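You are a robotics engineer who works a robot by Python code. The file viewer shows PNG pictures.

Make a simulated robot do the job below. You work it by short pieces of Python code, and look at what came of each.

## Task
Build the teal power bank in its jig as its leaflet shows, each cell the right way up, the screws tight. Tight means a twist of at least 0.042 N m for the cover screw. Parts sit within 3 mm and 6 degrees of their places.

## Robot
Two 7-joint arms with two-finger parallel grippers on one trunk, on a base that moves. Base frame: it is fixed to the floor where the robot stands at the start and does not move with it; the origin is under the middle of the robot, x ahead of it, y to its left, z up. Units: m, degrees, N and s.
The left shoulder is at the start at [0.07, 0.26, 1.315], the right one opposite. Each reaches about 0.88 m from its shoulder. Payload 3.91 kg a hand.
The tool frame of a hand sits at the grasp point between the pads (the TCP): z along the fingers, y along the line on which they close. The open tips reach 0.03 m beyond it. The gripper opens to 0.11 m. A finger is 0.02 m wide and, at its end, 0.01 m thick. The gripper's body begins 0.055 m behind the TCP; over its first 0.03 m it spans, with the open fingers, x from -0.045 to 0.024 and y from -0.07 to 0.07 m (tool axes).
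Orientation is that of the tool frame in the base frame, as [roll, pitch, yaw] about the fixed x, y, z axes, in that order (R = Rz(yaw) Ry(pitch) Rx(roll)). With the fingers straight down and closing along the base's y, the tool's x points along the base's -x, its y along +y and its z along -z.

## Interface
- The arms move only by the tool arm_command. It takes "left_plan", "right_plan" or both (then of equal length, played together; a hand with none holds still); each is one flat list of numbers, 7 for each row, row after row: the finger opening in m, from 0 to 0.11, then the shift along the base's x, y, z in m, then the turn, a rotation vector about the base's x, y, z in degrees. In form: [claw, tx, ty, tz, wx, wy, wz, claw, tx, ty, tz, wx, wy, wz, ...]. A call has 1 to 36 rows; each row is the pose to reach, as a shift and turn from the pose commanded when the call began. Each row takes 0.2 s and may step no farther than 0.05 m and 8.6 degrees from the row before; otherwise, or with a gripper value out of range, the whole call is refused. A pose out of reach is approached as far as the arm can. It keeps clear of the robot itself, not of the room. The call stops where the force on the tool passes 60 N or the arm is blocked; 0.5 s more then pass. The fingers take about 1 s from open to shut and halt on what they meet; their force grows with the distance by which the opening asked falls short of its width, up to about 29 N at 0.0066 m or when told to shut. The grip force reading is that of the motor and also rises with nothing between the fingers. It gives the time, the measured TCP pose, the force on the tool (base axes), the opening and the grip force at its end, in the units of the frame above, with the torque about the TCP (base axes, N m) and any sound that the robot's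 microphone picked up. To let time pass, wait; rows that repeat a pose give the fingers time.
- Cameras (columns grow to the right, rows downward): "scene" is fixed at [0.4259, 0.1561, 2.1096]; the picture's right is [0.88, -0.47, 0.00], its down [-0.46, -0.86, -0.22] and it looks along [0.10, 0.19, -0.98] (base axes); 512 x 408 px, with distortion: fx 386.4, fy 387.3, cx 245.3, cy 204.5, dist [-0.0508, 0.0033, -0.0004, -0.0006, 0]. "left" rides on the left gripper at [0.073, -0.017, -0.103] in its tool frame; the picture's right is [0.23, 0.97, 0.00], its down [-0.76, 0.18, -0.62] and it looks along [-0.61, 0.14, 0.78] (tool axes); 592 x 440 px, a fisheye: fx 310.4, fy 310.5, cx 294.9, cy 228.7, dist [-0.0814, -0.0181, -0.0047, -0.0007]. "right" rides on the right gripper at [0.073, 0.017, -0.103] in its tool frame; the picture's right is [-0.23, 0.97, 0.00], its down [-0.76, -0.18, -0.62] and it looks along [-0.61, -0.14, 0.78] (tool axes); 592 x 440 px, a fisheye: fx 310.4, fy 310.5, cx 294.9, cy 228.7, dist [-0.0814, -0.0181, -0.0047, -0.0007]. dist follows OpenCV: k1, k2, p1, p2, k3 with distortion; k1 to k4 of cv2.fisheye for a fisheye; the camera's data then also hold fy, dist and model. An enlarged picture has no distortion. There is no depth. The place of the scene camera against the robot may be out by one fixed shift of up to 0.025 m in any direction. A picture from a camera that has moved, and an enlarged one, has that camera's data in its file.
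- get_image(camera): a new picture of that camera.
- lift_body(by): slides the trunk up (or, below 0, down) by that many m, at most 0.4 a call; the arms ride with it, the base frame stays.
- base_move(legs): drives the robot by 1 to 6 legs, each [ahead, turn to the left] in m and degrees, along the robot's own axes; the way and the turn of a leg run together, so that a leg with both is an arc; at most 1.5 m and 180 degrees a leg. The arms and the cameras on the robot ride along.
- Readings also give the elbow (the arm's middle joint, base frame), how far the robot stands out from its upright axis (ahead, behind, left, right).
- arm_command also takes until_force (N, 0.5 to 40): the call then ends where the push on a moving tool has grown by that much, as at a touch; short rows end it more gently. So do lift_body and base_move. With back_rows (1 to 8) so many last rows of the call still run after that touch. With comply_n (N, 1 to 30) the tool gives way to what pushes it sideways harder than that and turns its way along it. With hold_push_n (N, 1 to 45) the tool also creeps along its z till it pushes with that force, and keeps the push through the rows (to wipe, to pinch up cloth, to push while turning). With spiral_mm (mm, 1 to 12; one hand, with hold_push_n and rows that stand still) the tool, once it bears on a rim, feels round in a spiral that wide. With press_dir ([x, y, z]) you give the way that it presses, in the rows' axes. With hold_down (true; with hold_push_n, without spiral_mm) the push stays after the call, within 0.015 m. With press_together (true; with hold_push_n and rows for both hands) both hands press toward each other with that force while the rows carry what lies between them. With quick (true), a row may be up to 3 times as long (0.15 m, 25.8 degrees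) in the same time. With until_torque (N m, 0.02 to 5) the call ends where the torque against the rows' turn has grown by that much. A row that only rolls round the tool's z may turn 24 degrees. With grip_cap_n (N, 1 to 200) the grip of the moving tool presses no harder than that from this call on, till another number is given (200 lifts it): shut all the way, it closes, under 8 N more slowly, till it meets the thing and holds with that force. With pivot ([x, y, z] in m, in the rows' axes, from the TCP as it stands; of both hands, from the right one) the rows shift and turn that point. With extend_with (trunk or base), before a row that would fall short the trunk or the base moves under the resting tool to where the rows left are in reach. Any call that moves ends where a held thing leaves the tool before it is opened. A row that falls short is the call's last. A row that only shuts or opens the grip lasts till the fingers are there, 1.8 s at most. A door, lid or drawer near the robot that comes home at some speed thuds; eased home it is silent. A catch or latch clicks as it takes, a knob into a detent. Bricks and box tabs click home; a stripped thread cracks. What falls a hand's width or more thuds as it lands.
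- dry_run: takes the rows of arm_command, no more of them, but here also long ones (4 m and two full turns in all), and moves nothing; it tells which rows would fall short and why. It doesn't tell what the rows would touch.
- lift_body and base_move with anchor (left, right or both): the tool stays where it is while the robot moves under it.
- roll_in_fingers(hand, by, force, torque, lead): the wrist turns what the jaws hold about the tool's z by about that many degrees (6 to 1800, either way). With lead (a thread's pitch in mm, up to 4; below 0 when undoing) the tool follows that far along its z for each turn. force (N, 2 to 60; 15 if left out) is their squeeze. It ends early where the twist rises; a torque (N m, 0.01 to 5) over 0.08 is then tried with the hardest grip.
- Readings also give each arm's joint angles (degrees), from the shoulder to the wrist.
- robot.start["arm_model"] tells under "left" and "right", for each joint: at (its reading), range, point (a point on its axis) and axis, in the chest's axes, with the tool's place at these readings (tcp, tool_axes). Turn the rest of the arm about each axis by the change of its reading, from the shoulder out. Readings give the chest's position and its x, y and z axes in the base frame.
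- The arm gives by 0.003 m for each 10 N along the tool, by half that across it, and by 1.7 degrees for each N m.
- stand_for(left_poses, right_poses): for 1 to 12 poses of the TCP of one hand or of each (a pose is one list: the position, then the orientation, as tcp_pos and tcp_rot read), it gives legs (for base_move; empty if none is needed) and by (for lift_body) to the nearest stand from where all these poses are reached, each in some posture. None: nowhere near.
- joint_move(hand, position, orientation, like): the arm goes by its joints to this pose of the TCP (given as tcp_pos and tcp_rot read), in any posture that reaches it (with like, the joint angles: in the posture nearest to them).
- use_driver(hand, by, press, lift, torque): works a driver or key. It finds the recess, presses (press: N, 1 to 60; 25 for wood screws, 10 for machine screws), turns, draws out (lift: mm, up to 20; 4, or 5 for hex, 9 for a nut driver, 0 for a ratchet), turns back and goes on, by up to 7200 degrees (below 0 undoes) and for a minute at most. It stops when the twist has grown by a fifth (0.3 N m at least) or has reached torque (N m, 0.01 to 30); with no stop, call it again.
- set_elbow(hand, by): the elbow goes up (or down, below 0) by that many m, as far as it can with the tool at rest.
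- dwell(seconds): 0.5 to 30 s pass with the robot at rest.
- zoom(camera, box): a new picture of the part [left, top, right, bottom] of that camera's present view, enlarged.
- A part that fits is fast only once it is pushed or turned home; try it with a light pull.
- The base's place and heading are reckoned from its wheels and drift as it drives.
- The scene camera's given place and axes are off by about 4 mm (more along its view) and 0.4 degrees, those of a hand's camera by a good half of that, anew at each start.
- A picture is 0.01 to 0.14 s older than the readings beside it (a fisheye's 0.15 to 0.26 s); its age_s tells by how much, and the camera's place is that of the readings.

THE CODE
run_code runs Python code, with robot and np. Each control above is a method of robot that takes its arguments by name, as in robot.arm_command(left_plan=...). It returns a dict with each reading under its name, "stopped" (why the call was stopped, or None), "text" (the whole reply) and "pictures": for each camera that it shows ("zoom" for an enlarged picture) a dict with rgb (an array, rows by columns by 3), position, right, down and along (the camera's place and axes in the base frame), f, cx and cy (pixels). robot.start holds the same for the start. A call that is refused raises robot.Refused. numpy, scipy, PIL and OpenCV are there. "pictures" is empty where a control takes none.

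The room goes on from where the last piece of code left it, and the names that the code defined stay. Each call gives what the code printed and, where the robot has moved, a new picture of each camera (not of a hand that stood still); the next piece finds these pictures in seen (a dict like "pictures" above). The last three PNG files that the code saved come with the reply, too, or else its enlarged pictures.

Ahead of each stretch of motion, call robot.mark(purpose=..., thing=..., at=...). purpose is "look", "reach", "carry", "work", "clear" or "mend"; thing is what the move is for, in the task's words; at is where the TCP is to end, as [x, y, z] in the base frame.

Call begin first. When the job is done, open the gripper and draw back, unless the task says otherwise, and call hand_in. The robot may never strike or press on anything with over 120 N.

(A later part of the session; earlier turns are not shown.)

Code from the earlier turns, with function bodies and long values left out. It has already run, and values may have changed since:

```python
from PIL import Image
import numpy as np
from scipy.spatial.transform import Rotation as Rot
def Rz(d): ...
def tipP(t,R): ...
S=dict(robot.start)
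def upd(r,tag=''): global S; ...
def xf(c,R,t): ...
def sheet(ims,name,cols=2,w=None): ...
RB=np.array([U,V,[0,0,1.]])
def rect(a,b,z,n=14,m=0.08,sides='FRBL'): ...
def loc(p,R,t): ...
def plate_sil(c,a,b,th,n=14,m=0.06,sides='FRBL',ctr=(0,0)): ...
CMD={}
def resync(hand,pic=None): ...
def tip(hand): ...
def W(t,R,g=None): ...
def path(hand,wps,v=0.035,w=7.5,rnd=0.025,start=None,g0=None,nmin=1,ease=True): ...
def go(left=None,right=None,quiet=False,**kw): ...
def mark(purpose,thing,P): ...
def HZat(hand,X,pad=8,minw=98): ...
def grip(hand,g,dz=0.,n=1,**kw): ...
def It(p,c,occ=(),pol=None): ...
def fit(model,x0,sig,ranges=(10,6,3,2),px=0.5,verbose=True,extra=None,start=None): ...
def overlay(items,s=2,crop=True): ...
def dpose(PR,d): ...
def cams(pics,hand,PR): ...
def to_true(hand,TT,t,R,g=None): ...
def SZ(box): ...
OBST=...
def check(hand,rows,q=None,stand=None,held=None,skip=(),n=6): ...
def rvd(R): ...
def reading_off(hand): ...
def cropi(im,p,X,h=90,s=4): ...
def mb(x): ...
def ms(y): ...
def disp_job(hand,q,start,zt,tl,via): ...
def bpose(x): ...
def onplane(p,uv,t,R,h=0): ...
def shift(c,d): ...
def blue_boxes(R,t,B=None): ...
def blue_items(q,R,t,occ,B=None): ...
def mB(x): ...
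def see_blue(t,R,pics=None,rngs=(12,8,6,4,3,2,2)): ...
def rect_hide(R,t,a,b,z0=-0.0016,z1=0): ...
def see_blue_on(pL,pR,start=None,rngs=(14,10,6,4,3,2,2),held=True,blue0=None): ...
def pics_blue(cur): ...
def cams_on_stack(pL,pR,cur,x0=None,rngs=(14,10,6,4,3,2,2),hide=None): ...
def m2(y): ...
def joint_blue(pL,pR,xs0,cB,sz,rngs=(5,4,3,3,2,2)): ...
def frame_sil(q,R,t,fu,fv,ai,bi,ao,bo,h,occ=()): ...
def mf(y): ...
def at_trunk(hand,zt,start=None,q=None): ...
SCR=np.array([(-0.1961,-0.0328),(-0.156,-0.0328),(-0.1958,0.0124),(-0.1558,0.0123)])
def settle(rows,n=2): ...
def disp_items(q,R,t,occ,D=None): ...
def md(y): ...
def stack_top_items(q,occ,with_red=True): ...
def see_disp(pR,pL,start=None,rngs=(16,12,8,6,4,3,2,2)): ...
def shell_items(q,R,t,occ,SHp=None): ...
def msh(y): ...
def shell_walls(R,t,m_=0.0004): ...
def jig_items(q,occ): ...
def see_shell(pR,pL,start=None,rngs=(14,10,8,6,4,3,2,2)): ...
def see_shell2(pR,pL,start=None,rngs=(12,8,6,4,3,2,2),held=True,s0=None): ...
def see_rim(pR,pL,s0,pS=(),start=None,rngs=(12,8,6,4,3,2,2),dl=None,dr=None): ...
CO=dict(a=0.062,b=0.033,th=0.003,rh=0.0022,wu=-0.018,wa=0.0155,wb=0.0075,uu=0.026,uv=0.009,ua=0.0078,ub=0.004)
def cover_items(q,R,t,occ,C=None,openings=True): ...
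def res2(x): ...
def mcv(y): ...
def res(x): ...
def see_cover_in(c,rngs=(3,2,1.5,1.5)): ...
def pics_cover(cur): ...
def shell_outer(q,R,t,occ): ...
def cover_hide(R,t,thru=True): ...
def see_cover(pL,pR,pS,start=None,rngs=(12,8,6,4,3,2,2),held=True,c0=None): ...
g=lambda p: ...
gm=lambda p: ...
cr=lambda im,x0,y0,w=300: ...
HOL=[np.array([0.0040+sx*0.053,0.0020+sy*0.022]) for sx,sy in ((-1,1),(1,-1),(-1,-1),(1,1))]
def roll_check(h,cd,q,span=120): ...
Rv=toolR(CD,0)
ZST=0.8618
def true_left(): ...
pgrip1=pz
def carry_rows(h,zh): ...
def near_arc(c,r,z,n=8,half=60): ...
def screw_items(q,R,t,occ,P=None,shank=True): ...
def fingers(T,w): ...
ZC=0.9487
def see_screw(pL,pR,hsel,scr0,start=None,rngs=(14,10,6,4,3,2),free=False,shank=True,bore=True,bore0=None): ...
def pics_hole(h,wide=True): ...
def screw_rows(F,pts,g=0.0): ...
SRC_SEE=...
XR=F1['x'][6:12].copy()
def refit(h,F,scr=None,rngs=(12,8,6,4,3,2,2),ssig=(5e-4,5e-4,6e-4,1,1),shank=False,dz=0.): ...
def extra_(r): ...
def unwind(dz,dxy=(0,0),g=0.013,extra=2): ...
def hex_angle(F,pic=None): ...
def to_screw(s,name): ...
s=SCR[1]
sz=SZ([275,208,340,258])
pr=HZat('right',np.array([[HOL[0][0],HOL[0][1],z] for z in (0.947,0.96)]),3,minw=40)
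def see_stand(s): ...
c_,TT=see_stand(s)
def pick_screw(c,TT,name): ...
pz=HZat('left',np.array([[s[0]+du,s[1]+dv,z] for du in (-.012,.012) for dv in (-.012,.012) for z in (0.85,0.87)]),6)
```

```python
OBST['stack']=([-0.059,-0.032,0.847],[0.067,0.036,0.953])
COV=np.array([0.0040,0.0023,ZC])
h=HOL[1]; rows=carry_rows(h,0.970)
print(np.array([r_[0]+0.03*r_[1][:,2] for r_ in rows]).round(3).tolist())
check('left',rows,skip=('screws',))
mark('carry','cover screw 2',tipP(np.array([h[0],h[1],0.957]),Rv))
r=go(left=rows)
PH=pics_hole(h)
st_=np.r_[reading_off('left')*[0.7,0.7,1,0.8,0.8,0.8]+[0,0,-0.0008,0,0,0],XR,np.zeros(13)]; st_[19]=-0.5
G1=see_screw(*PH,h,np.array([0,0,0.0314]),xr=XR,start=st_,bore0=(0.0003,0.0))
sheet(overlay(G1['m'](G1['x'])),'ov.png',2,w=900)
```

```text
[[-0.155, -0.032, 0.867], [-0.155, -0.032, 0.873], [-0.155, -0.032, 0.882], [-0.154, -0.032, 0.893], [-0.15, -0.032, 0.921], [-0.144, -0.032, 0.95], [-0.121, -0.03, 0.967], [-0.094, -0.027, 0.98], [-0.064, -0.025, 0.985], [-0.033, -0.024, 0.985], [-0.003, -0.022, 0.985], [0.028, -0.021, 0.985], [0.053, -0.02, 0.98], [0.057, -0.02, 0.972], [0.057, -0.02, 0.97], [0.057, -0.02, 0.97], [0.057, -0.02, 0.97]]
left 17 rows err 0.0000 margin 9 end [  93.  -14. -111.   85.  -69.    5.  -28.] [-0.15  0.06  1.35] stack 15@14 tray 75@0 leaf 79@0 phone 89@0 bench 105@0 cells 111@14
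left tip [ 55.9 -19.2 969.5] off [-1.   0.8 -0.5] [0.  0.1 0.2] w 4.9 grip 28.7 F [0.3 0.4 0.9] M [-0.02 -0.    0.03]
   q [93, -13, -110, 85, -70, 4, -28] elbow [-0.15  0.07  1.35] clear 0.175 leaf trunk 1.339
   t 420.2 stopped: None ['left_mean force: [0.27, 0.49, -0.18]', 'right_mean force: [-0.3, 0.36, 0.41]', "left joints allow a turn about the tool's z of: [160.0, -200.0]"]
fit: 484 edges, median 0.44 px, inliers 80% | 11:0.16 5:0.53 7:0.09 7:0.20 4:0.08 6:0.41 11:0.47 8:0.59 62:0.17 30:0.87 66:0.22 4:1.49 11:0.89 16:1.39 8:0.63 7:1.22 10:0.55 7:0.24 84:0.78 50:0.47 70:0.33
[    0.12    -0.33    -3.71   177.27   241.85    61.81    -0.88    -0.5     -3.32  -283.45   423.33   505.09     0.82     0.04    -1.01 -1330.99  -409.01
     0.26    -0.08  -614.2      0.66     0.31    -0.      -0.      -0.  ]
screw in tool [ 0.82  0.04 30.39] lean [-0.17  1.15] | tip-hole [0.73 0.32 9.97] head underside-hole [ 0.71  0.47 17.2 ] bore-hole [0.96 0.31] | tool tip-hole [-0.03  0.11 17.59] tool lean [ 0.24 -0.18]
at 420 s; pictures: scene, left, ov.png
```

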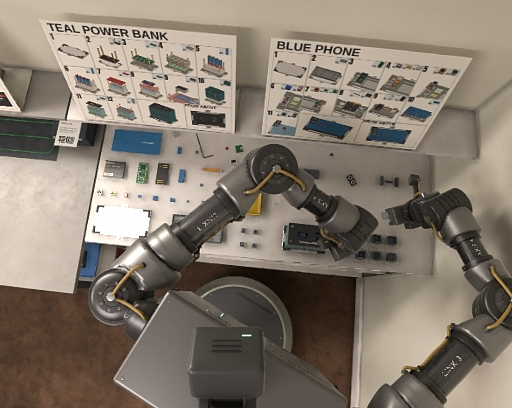

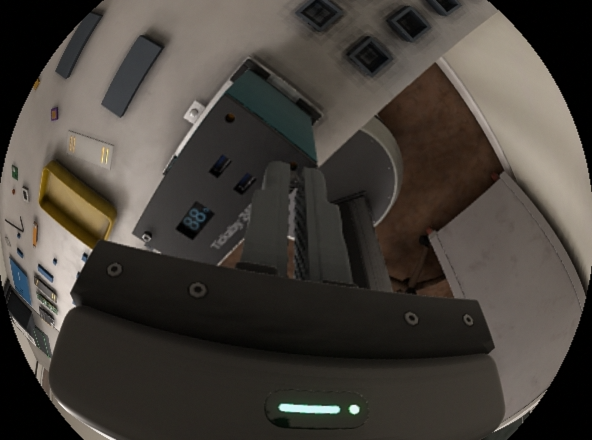

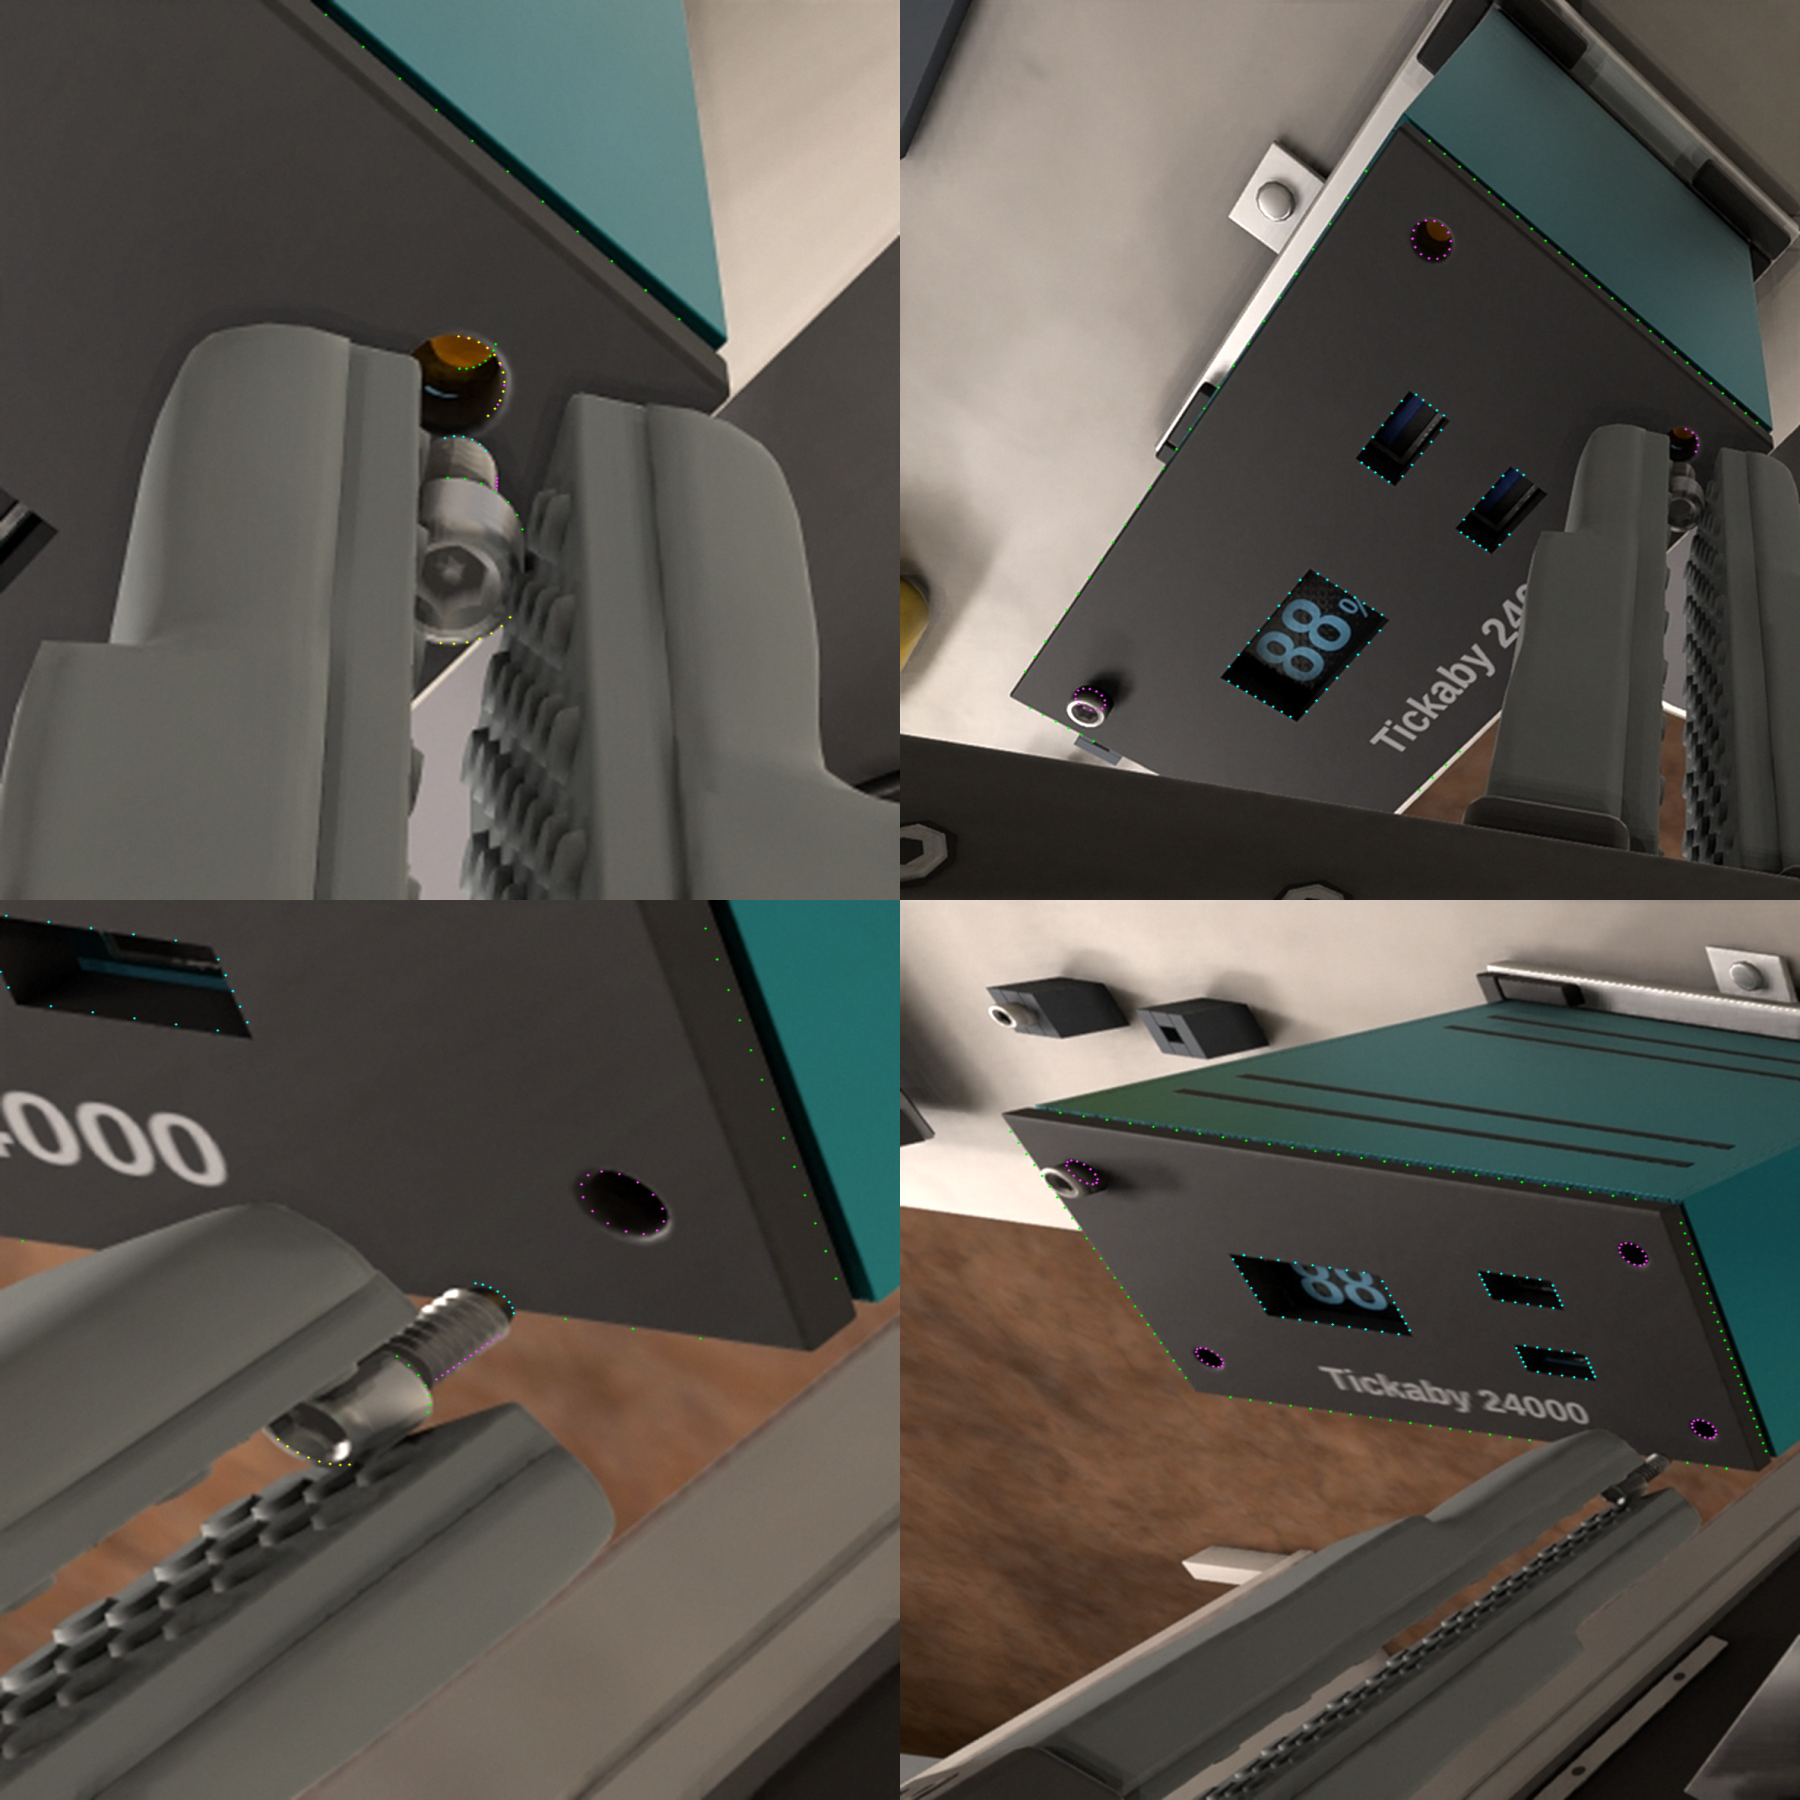

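```python
DONE=[HOL[0]]
SRC_SEE=SRC_SEE.replace("        for k,q in enumerate(cams(pL,'left',TL_)):","        sb+=[(np.eye(3),np.r_[d_,ZC],[-0.0045,-0.0045,-0.0005],[0.0045,0.0045,0.005]) for d_ in DONE]\n        for k,q in enumerate(cams(pL,'left',TL_)):").replace("Rc_=Rz(x[19]);","Rc_=Rz(x[19]+CYAW);").replace("S['left_width']+0.0012)","max(S['left_width']+0.0012,0.0069))")
CYAW=-0.58; exec(SRC_SEE,globals())
COV=np.array([0.0042,0.0022,ZC])
for th in (0.003,0.0035,0.004):
    CO['th']=th
    st_=np.r_[G1['x'][:6],XR,np.zeros(13)]
    G_=see_screw(*PH,h,np.array([0.0004,0,0.031]),xr=XR,start=st_,bore0=(0.0008,0.0003),rngs=(8,6,4,3,2,2))
    if th==0.0035: sheet(overlay(G_['m'](G_['x'])),'ov.png',2,w=900)
```

```text
fit: 453 edges, median 0.37 px, inliers 81% | 11:0.09 5:0.16 16:0.52 8:0.16 4:0.14 8:0.49 12:0.43 6:0.05 58:0.22 19:0.57 66:0.21 4:1.03 11:0.86 11:1.41 10:0.53 5:0.84 9:0.98 78:0.72 42:0.47 70:0.34
[    0.03    -0.32    -3.82   110.86   203.03    -8.83    -0.7     -0.64    -3.17  -312.19   394.6    451.98     0.07     0.09     0.04 -1274.44  -942.98
     0.08     0.05  -115.34     0.29    -0.03     0.       0.       0.  ]
screw in tool [ 0.47  0.09 31.04] lean [-0.74  1.16] | tip-hole [0.47 0.13 9.2 ] head underside-hole [ 0.37  0.28 16.43] bore-hole [1.09 0.27] | tool tip-hole [-0.08  0.13 17.48] tool lean [ 0.2  -0.11]
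fit: 482 edges, median 0.40 px, inliers 84% | 11:0.12 4:0.54 16:0.43 8:0.21 4:0.56 8:0.40 9:0.75 6:0.06 58:0.19 19:0.61 66:0.28 17:0.56 11:0.40 12:1.48 13:1.05 5:0.42 11:1.32 1:2.14 91:0.52 42:0.46 70:0.27
[    0.36    -0.16    -3.75    47.85   298.3     52.02    -0.8     -0.66    -2.98  -299.72   343.82   437.45     0.14     0.07    -0.09 -1154.52  -696.44
     0.15     0.06  -135.14     0.43     0.06     0.       0.       0.  ]
screw in tool [ 0.54  0.07 30.91] lean [-0.4   1.11] | tip-hole [0.68 0.32 9.4 ] head underside-hole [ 0.63  0.46 16.64] bore-hole [1.23 0.36] | tool tip-hole [ 0.13  0.27 17.55] tool lean [ 0.3  -0.05]
fit: 480 edges, median 0.40 px, inliers 80% | 5:1.08 5:0.05 16:0.49 8:0.16 4:0.23 8:0.43 12:0.35 6:0.05 58:1.14 19:0.60 66:0.22 16:0.35 10:1.51 15:0.67 13:0.93 6:0.82 7:0.78 93:0.38 42:0.65 71:0.26
[   -0.42    -0.63    -3.91   135.42   228.44   -62.73    -0.23    -0.37    -2.7   -227.72   432.49   451.64     0.04     0.1      0.1  -1234.68  -923.71
    -0.33    -0.18  -164.16     0.27    -0.01     0.       0.       0.  ]
screw in tool [ 0.44  0.1  31.1 ] lean [-0.7  1.1] | tip-hole [0.4  0.09 9.05] head underside-hole [ 0.31  0.23 16.29] bore-hole [1.07 0.29] | tool tip-hole [-0.12  0.11 17.39] tool lean [ 0.23 -0.14]
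at 420 s; pictures: ov.png
```

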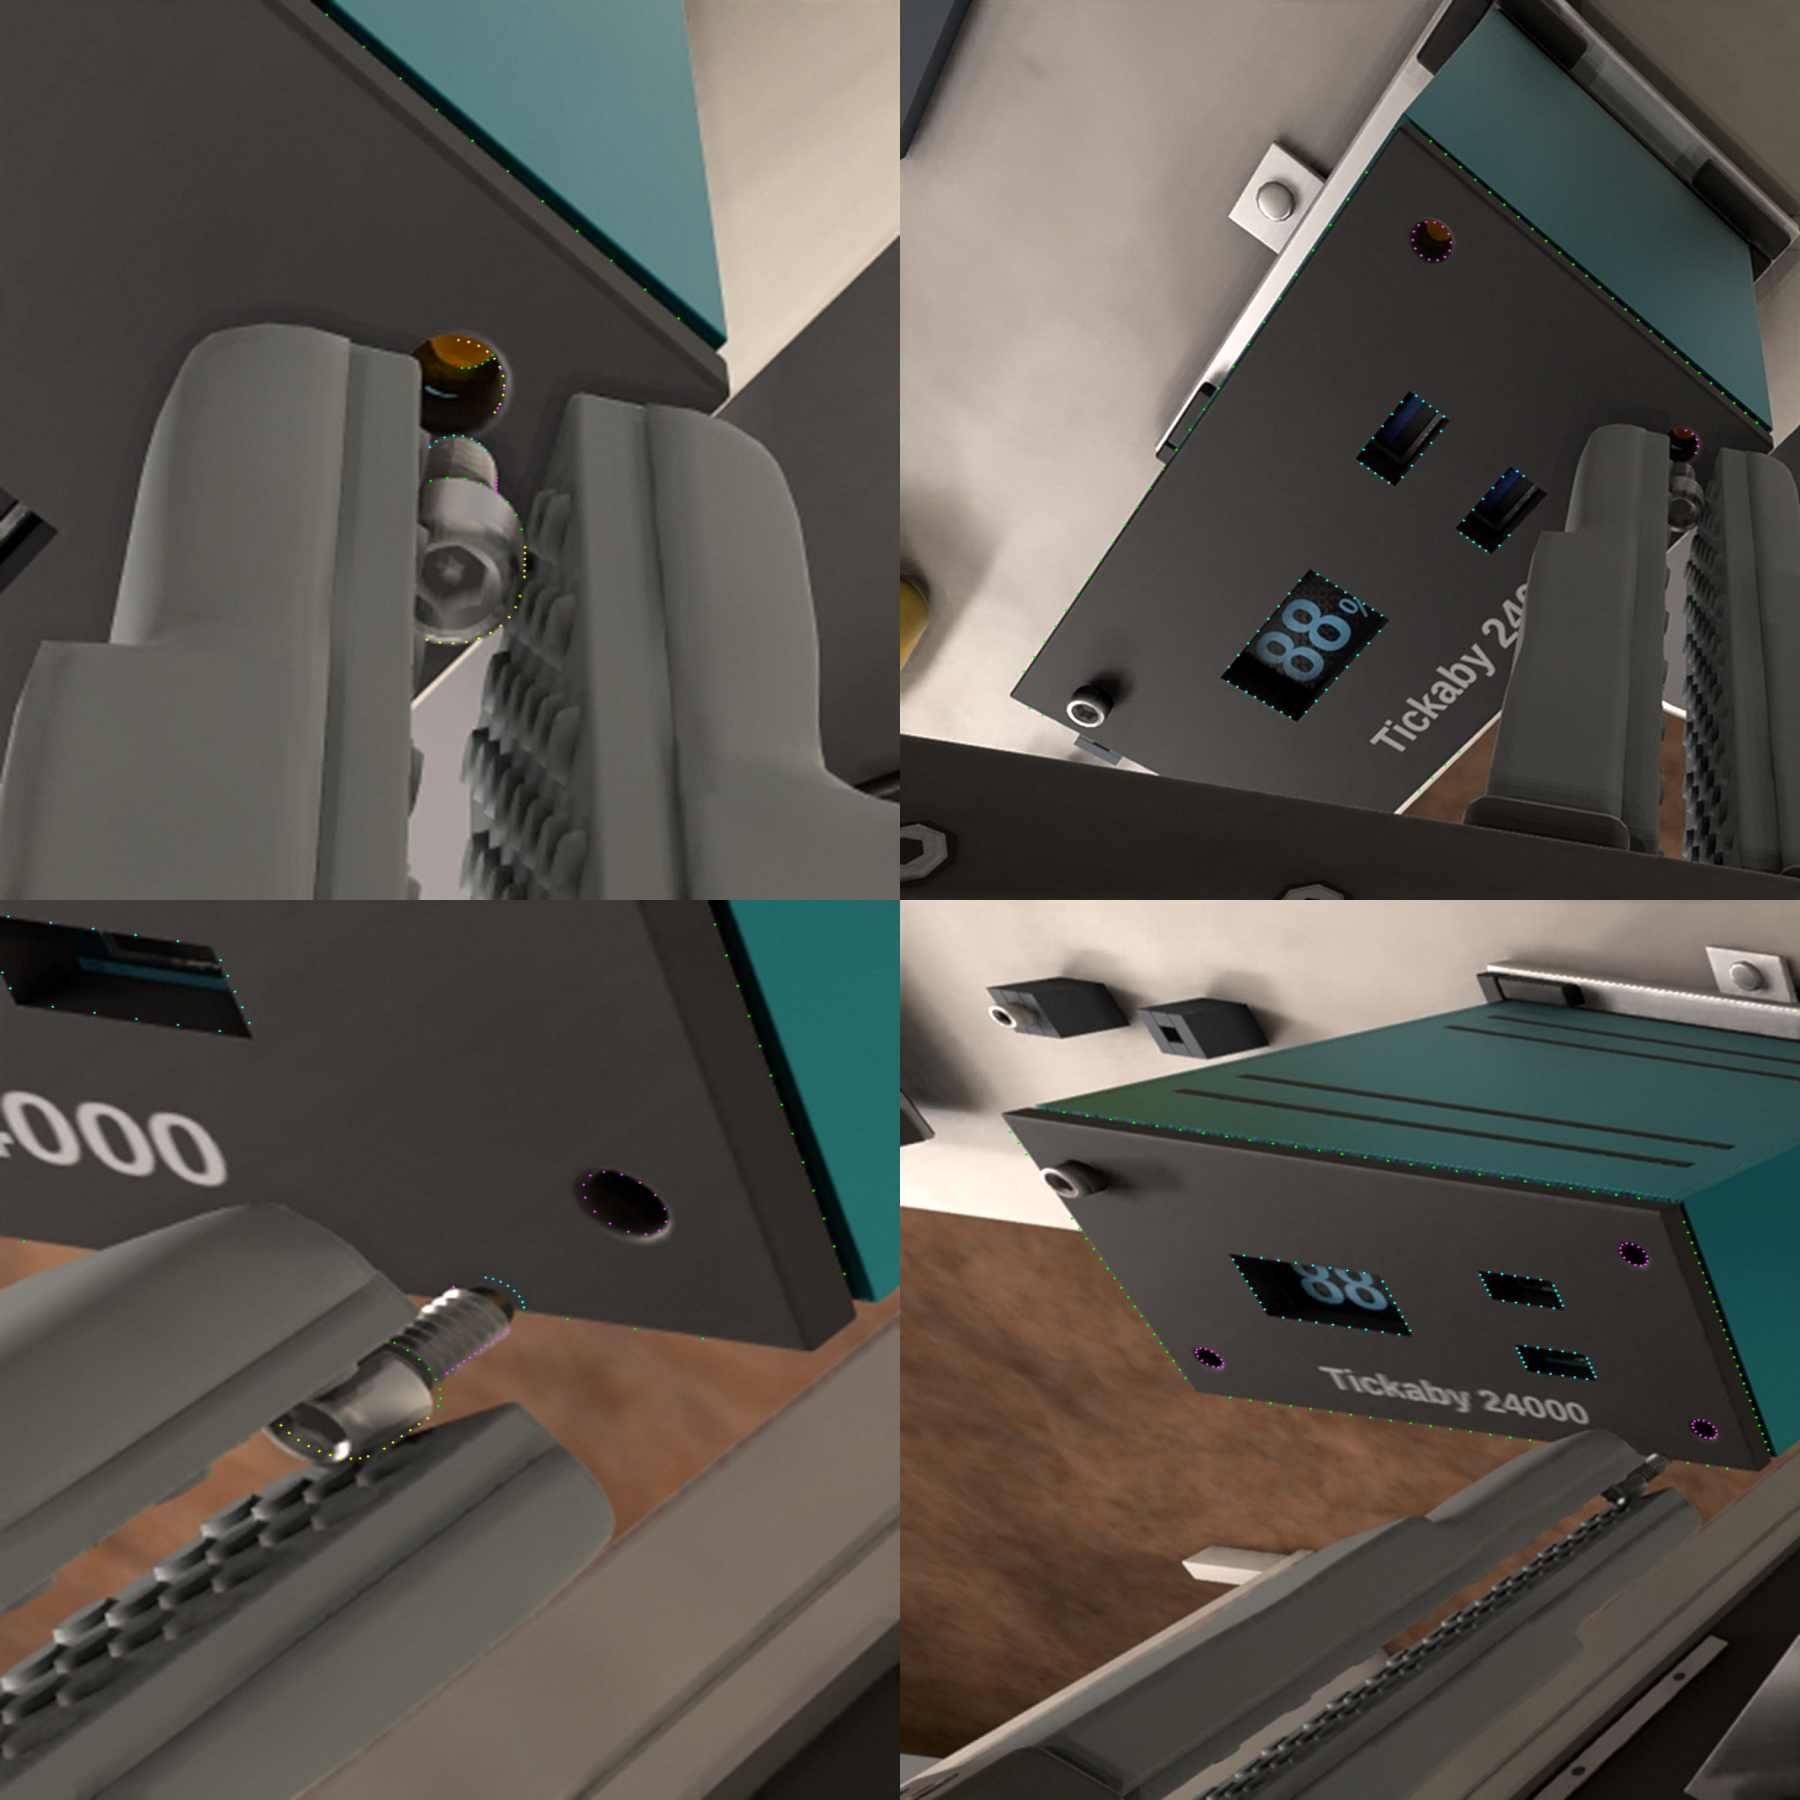

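```python
CO['th']=0.0035
SRC_SEE=SRC_SEE.replace("[x[20],x[21],-0.003]","[x[20],x[21],-0.0038]"); exec(SRC_SEE,globals())
st_=np.r_[G1['x'][:6],XR,np.zeros(13)]
G1=see_screw(*PH,h,G1['scr'],xr=XR,start=st_,bore0=(0.0006,0.0),rngs=(4,3,2,2),ssig=(0.0003,0.0002,0.0002,1,0.3))
def screw_rows(F,pts,g=0.0):
    """rows that bring the screw's tip to the points; the hand keeps its commanded orientation"""
    P_,R_=CMD['left']; return [(P_+p_-F['tip'],R_,g) for p_ in pts]
aim=G1['hole']+[0.0004,0,0]
rows=settle(screw_rows(G1,[aim+[0,0,dz] for dz in (0.006,0.003,0.0018)]),2)
mark('carry','cover screw 2',tipP(np.array([h[0],h[1],0.955]),Rv))
r=go(left=rows)
G2=refit(h,G1,rngs=(10,6,4,3,2,2),ssig=(5e-5,3e-5,5e-5,0.3,0.2),shank=True,dz=G1['x'][2]+0.0025)
```

```text
fit: 485 edges, median 0.35 px, inliers 85% | 11:0.14 4:1.37 15:0.19 7:0.38 1:0.63 7:0.90 9:1.54 6:0.05 58:0.15 19:0.59 66:0.18 17:0.59 11:0.37 11:1.22 15:0.55 8:0.36 10:0.50 7:0.41 91:0.51 42:0.48 70:0.29
[   0.3    -0.29   -3.41   93.62  125.72  -13.23   -0.78   -0.63   -2.96 -305.89  343.17  444.37   -0.05   -0.09    0.1   147.04   62.28    0.14    0.04
 -128.05    0.31   -0.1    -0.     -0.     -0.  ]
screw in tool [ 0.76 -0.05 30.49] lean [ 0.19 -0.24] | tip-hole [ 0.8   0.61 10.17] head underside-hole [ 0.82  0.58 17.41] bore-hole [ 0.91 -0.1 ] | tool tip-hole [ 0.17  0.17 17.89] tool lean [ 0.13 -0.09]
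left tip [ 55.2 -20.5 961.9] off [-1.3  0.1  0.3] [0.  0.1 0.2] w 4.9 grip 28.8 F [ 0.4 -1.4  0. ] M [-0.01  0.02  0.02]
   q [92, -14, -111, 85, -69, 4, -28] elbow [-0.15  0.07  1.34] clear 0.173 leaf trunk 1.339
   t 421.3 stopped: None ['left_mean force: [0.13, 0.41, -0.28]', 'right_mean force: [-0.78, 0.07, 0.16]', "left joints allow a turn about the tool's z of: [160.0, -200.0]"]
fit: 459 edges, median 0.31 px, inliers 83% | 11:0.13 3:1.44 15:0.27 6:0.47 2:1.55 7:0.70 6:1.30 54:0.14 17:0.88 68:0.24 16:0.36 9:0.64 9:1.14 15:1.24 7:1.05 12:0.23 7:0.89 87:0.50 37:0.49 71:0.18
[  -0.57   -0.88   -3.45  229.44  141.86  -85.85   -0.76   -0.68   -3.21 -248.05  368.2   479.56    0.      0.02    0.01 -286.46  -64.77    0.19    0.1
 -119.49    0.      0.     -0.      0.     -0.  ]
screw in tool [ 0.77 -0.03 30.5 ] lean [0.08 0.06] | tip-hole [-0.5  -0.64  1.74] head underside-hole [-0.49 -0.63  8.98] bore-hole [ 0.91 -0.1 ] | tool tip-hole [-1.15 -1.02  9.48] tool lean [ 0.14 -0.23]
at 421 s; pictures: scene, left, ov.png
```

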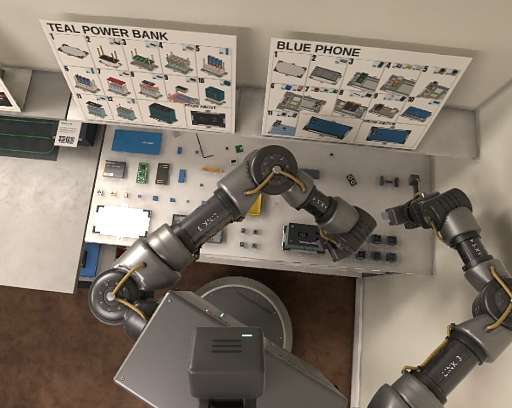

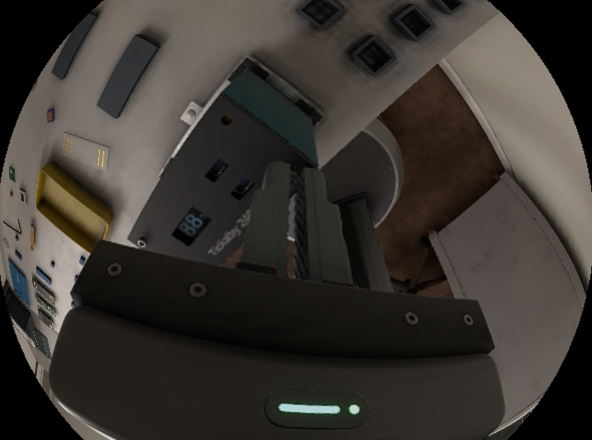

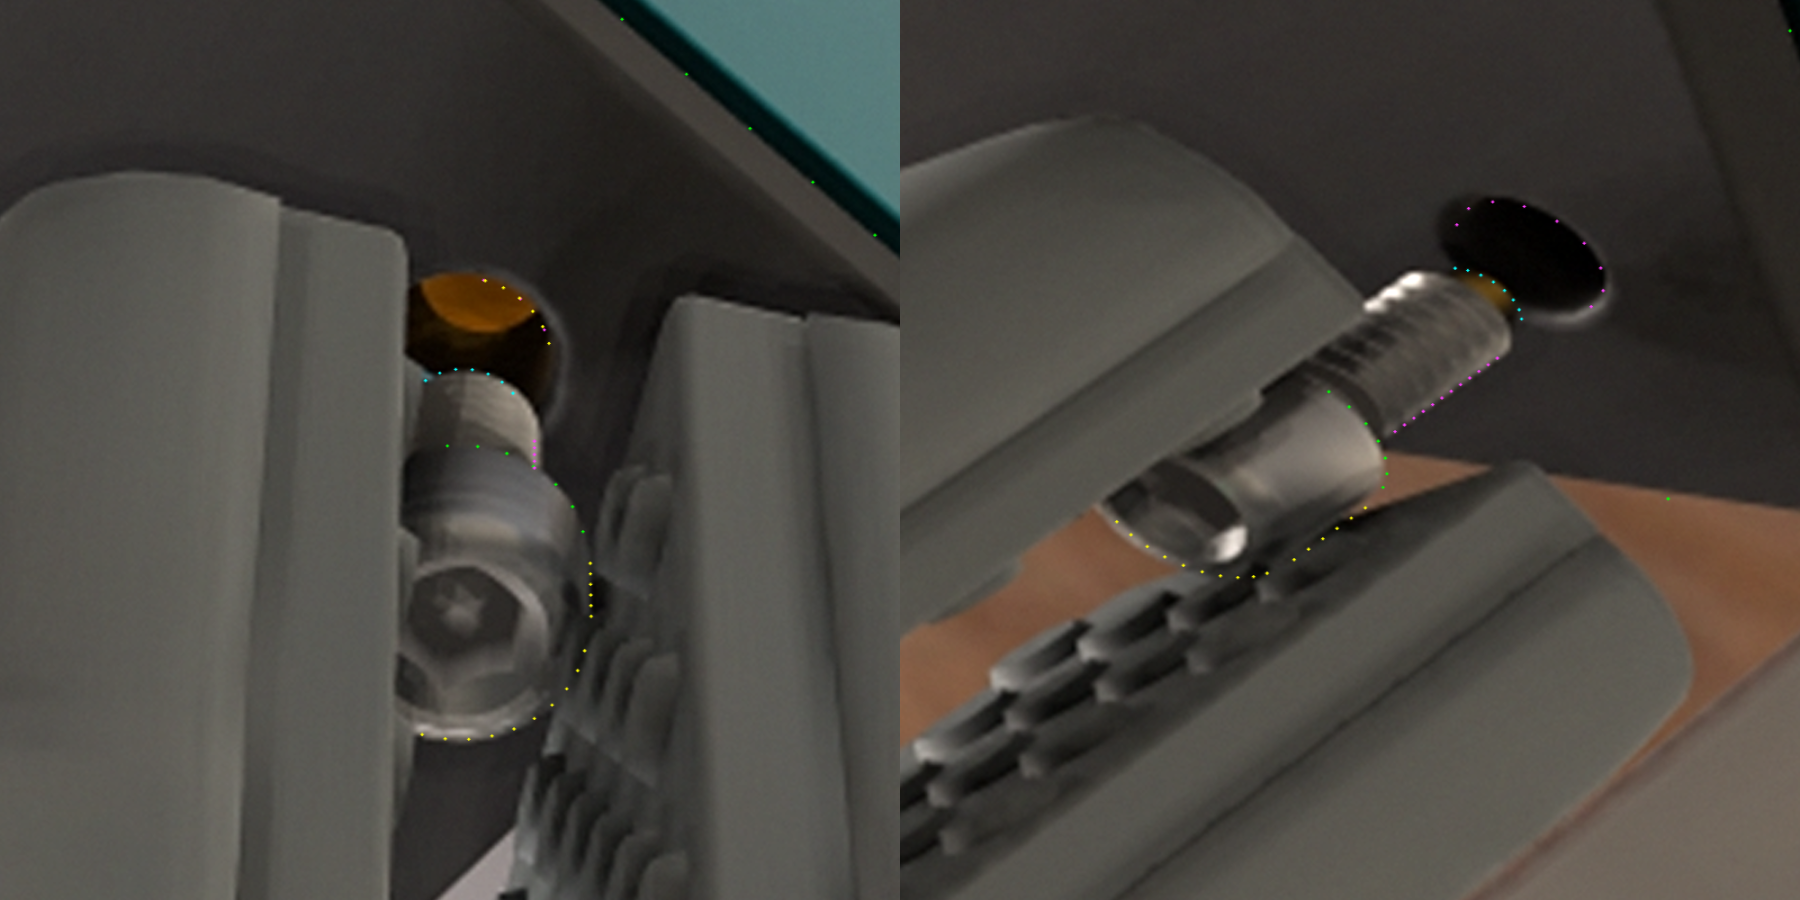

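```python
H_=G2['hole']; o1=np.array([0.0005,0.0001,0]); o2=np.array([0.00075,0.00005,0])
pts=[H_+o1+[0,0,0.0015],H_+o1+[0,0,0.0005],H_+o1+[0,0,-0.0008],H_+o2+[0,0,-0.002],H_+o2+[0,0,-0.003],H_+o2+[0,0,-0.0038],H_+o2+[0,0,-0.0045],H_+o2+[0,0,-0.0051]]
rows=settle(screw_rows(G2,pts),2)
mark('carry','cover screw 2',rows[-1][0])
r=go(left=rows,until_force=3.5)
if r['stopped']: r_=upd(robot.dwell(seconds=0.5)); print(RB@r_['left_mean force'])
G3=refit(h,G1,rngs=(10,6,4,3,2,2),ssig=(1e-4,3e-5,1e-4,0.5,0.2),dz=-0.0009)
```

```text
left tip [ 57.2 -20.4 955.1] off [0.2 0.2 0.2] [0. 0. 0.] w 4.9 grip 29.4 F [-0.8 -0.3  0. ] M [ 0.01  0.03 -0.02]
   q [91, -14, -111, 84, -69, 3, -29] elbow [-0.15  0.06  1.33] clear 0.170 leaf trunk 1.339
   t 423.5 stopped: stopped in row 9 (left hand): the force on the tool changed by as much as was asked; the commanded pose now lies on the row's line, as far along as the tool got ["left joints allow a turn about the tool's z of: [160.0, -200.0]", "stopped in row 9 (left hand): the force on the tool changed by as much as was asked; the commanded pose now lies on the row's line, as far along as the tool got"]
[-0.5619 -0.2373 -0.25  ]
fit: 385 edges, median 0.30 px, inliers 88% | 8:0.10 15:0.17 7:0.19 47:0.13 14:1.02 67:0.20 15:0.38 1:1.33 5:1.94 15:1.02 7:0.80 85:0.45 29:0.44 70:0.30
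[   0.58   -0.11   -2.8    73.74   30.79 -163.25   -0.72   -0.73   -3.05 -256.89  368.81  444.21    0.01    0.      0.   -126.47   34.33    0.15    0.07
   27.79    0.      0.      0.      0.      0.  ]
screw in tool [ 0.77 -0.05 30.49] lean [0.15 0.04] | tip-hole [ 1.01  0.01 -4.28] head underside-hole [1.03 0.01 2.96] bore-hole [ 0.91 -0.1 ] | tool tip-hole [ 0.37 -0.4   3.45] tool lean [ 0.12 -0.08]
at 424 s; pictures: scene, left, ov.png
```

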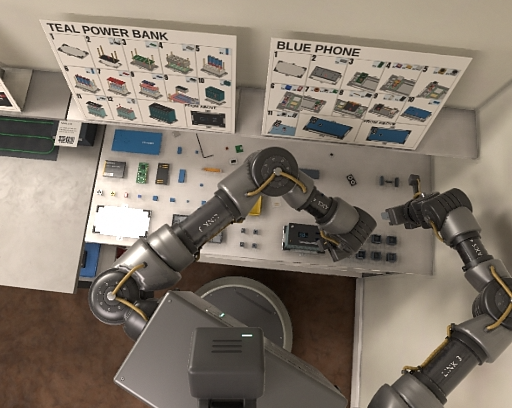

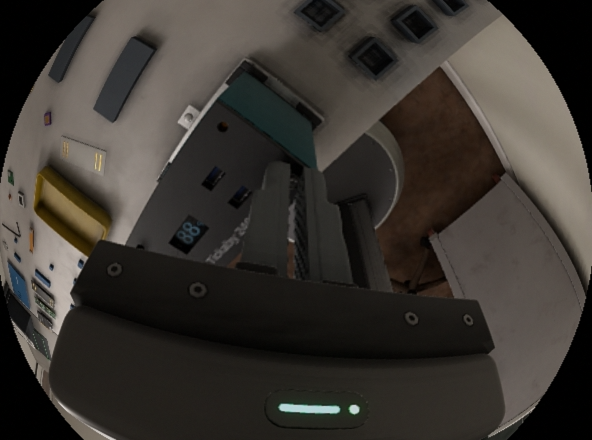

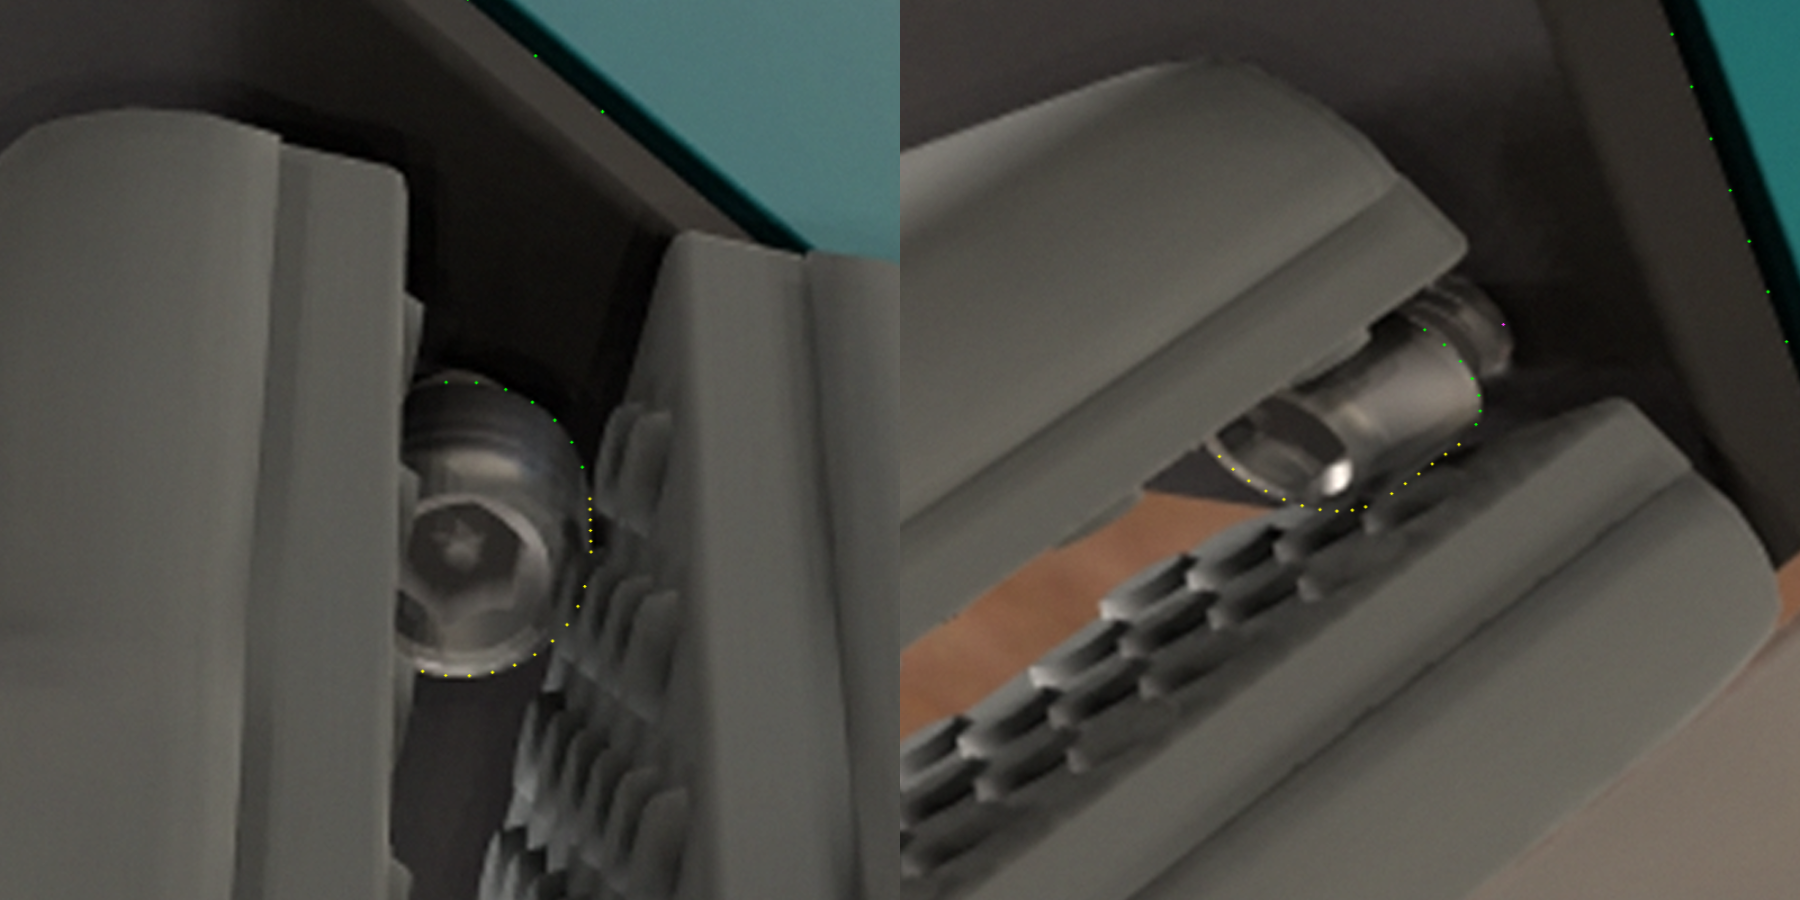

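```python
mark('work','cover screw 2',CMD['left'][0]-[0,0,0.0012])
r=upd(robot.roll_in_fingers(hand='left',by=1080,force=25,torque=0.07,lead=0.4),'roll')
extra_(r); resync('left'); print(tip('left'),rvd(CMD['left'][1]@Rv.T))
G4=refit(h,G1,scr=[0.0003,0,0.0314],dz=-0.0005)
```

```text
['time: 488.9', 'left_tcp_pos: [0.7211, 0.1478, 0.9842]', 'left_tcp_rot: [-179.3, 0.4, -5.1]', 'left_ft_force: [0.8, -0.1, 0.3]', 'left_mean force: [-0.09, 0.08, 0.19]', 'left_moment: [-0.03, 0.0, 0.01]', 'left_width: 0.012', 'left_grip_force: 0.0', 'left_joint angles: [84.0, -12.9, -100.9, 79.6, -80.4, -4.2, -33.6]', 'left_elbow: [0.5962, 0.3316, 1.2956]', 'fingers rolled: 1080.0', 'strokes: 9'] None
[ 0.058  -0.0195  0.9541] [0.4843 0.6763 0.2927]
fit: 412 edges, median 0.33 px, inliers 85% | 13:0.07 28:0.21 12:0.33 52:0.17 10:1.35 56:0.42 19:0.42 2:1.03 4:1.92 19:1.44 12:1.34 84:0.43 30:0.52 71:0.29
[  -0.21   -0.81   -3.17 -181.2  -153.81 -221.13   -0.62   -0.68   -3.01 -299.02  350.91  426.55   -1.02   -0.05    0.7  -385.41  534.91    0.1     0.11
   52.94    0.      0.     -0.01    0.      0.  ]
screw in tool [-0.72 -0.05 32.1 ] lean [1.06 0.08] | tip-hole [-0.07 -0.48 -7.06] head underside-hole [ 0.06 -0.47  0.18] bore-hole [ 0.91 -0.1 ] | tool tip-hole [ 0.74 -0.18  2.27] tool lean [ 0.52 -0.3 ]
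at 489 s; pictures: scene, left, ov.png
```

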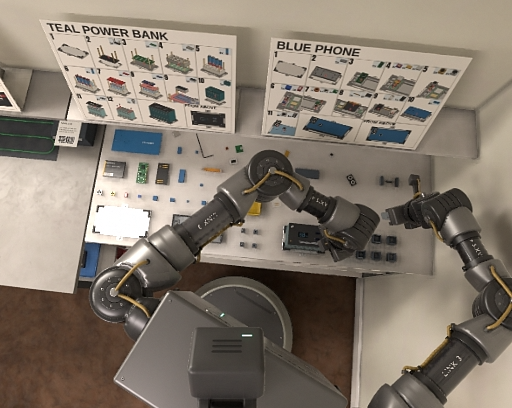

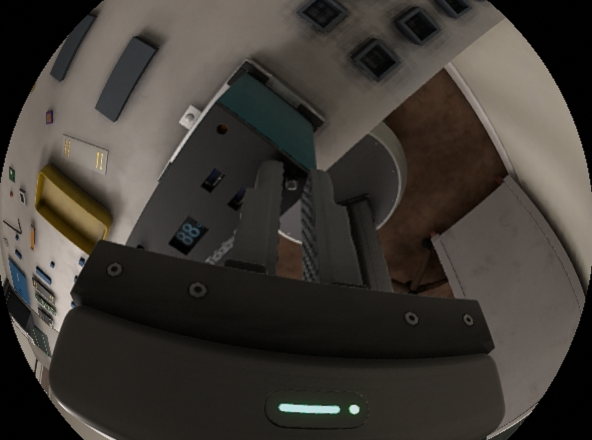

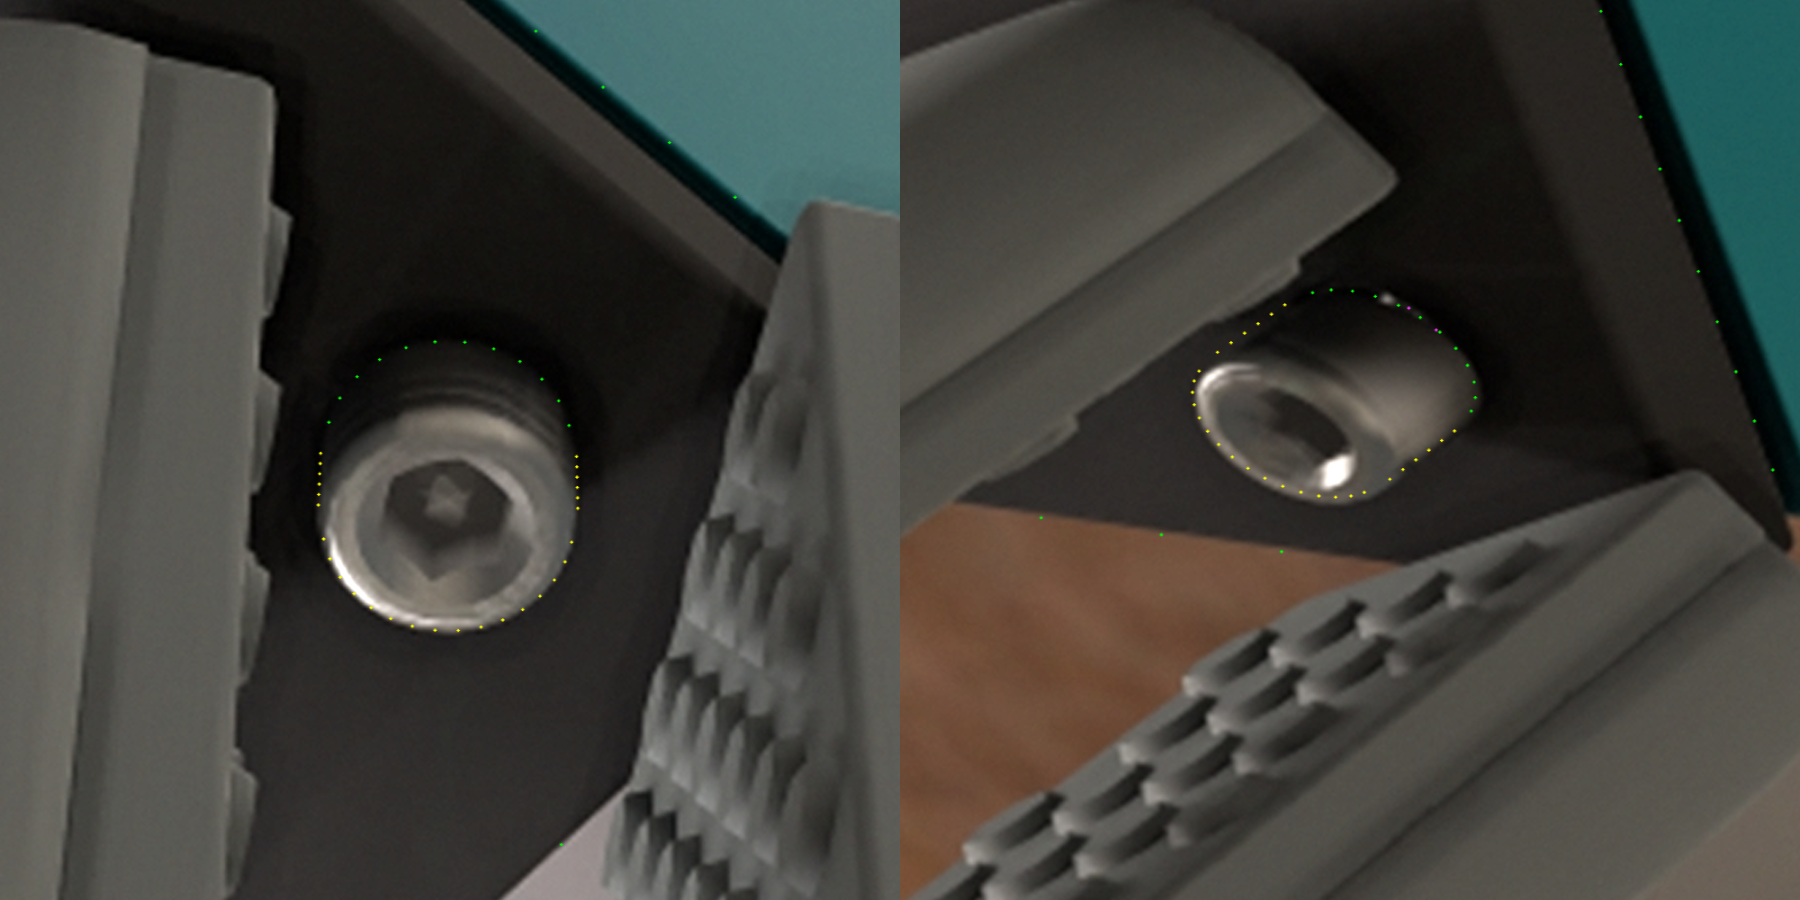

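```python
mark('work','cover screw 2',CMD['left'][0]-[0,0,0.0004])
r=upd(robot.roll_in_fingers(hand='left',by=960,force=28,torque=0.07,lead=0.2),'roll')
extra_(r); resync('left'); print(tip('left'),rvd(CMD['left'][1]@Rv.T))
G5=refit(h,G1,scr=[0,0,0.0319],dz=-0.0007)
```

```text
['time: 562.5', 'left_tcp_pos: [0.7213, 0.1475, 0.9835]', 'left_tcp_rot: [-179.4, 1.2, -27.3]', 'left_ft_force: [-0.6, 0.2, -0.6]', 'left_mean force: [-0.04, 0.06, 0.34]', 'left_moment: [0.01, 0.0, -0.03]', 'left_width: 0.0119', 'left_grip_force: 0.1', 'left_joint angles: [85.6, -13.5, -103.0, 79.5, -78.8, -1.8, -55.4]', 'left_elbow: [0.5927, 0.3285, 1.3033]', 'fingers rolled: 908.0', 'strokes: 10'] None
[ 0.0582 -0.0194  0.9538] [  0.2001   1.3487 -21.9874]
fit: 306 edges, median 0.33 px, inliers 73% | 12:0.13 15:0.69 4:0.33 42:0.14 11:1.27 26:1.20 16:0.17 2:1.33 9:0.34 4:0.61 84:0.22 26:1.17 55:0.43
[   0.02    0.04   -3.44 -126.74  -95.9   -64.92   -0.9    -1.03   -2.88 -406.68  215.46  446.25   -0.47   -0.27   -0.11 -290.   -393.67    0.33    0.35
  118.68    0.      0.     -0.      0.      0.  ]
screw in tool [-0.47 -0.27 31.79] lean [ 0.79 -0.04] | tip-hole [ 0.28  0.68 -7.38] head underside-hole [ 0.38  0.68 -0.14] bore-hole [ 0.91 -0.1 ] | tool tip-hole [0.91 0.45 1.64] tool lean [ 1.18 -0.33]
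at 563 s; pictures: scene, left, ov.png
```

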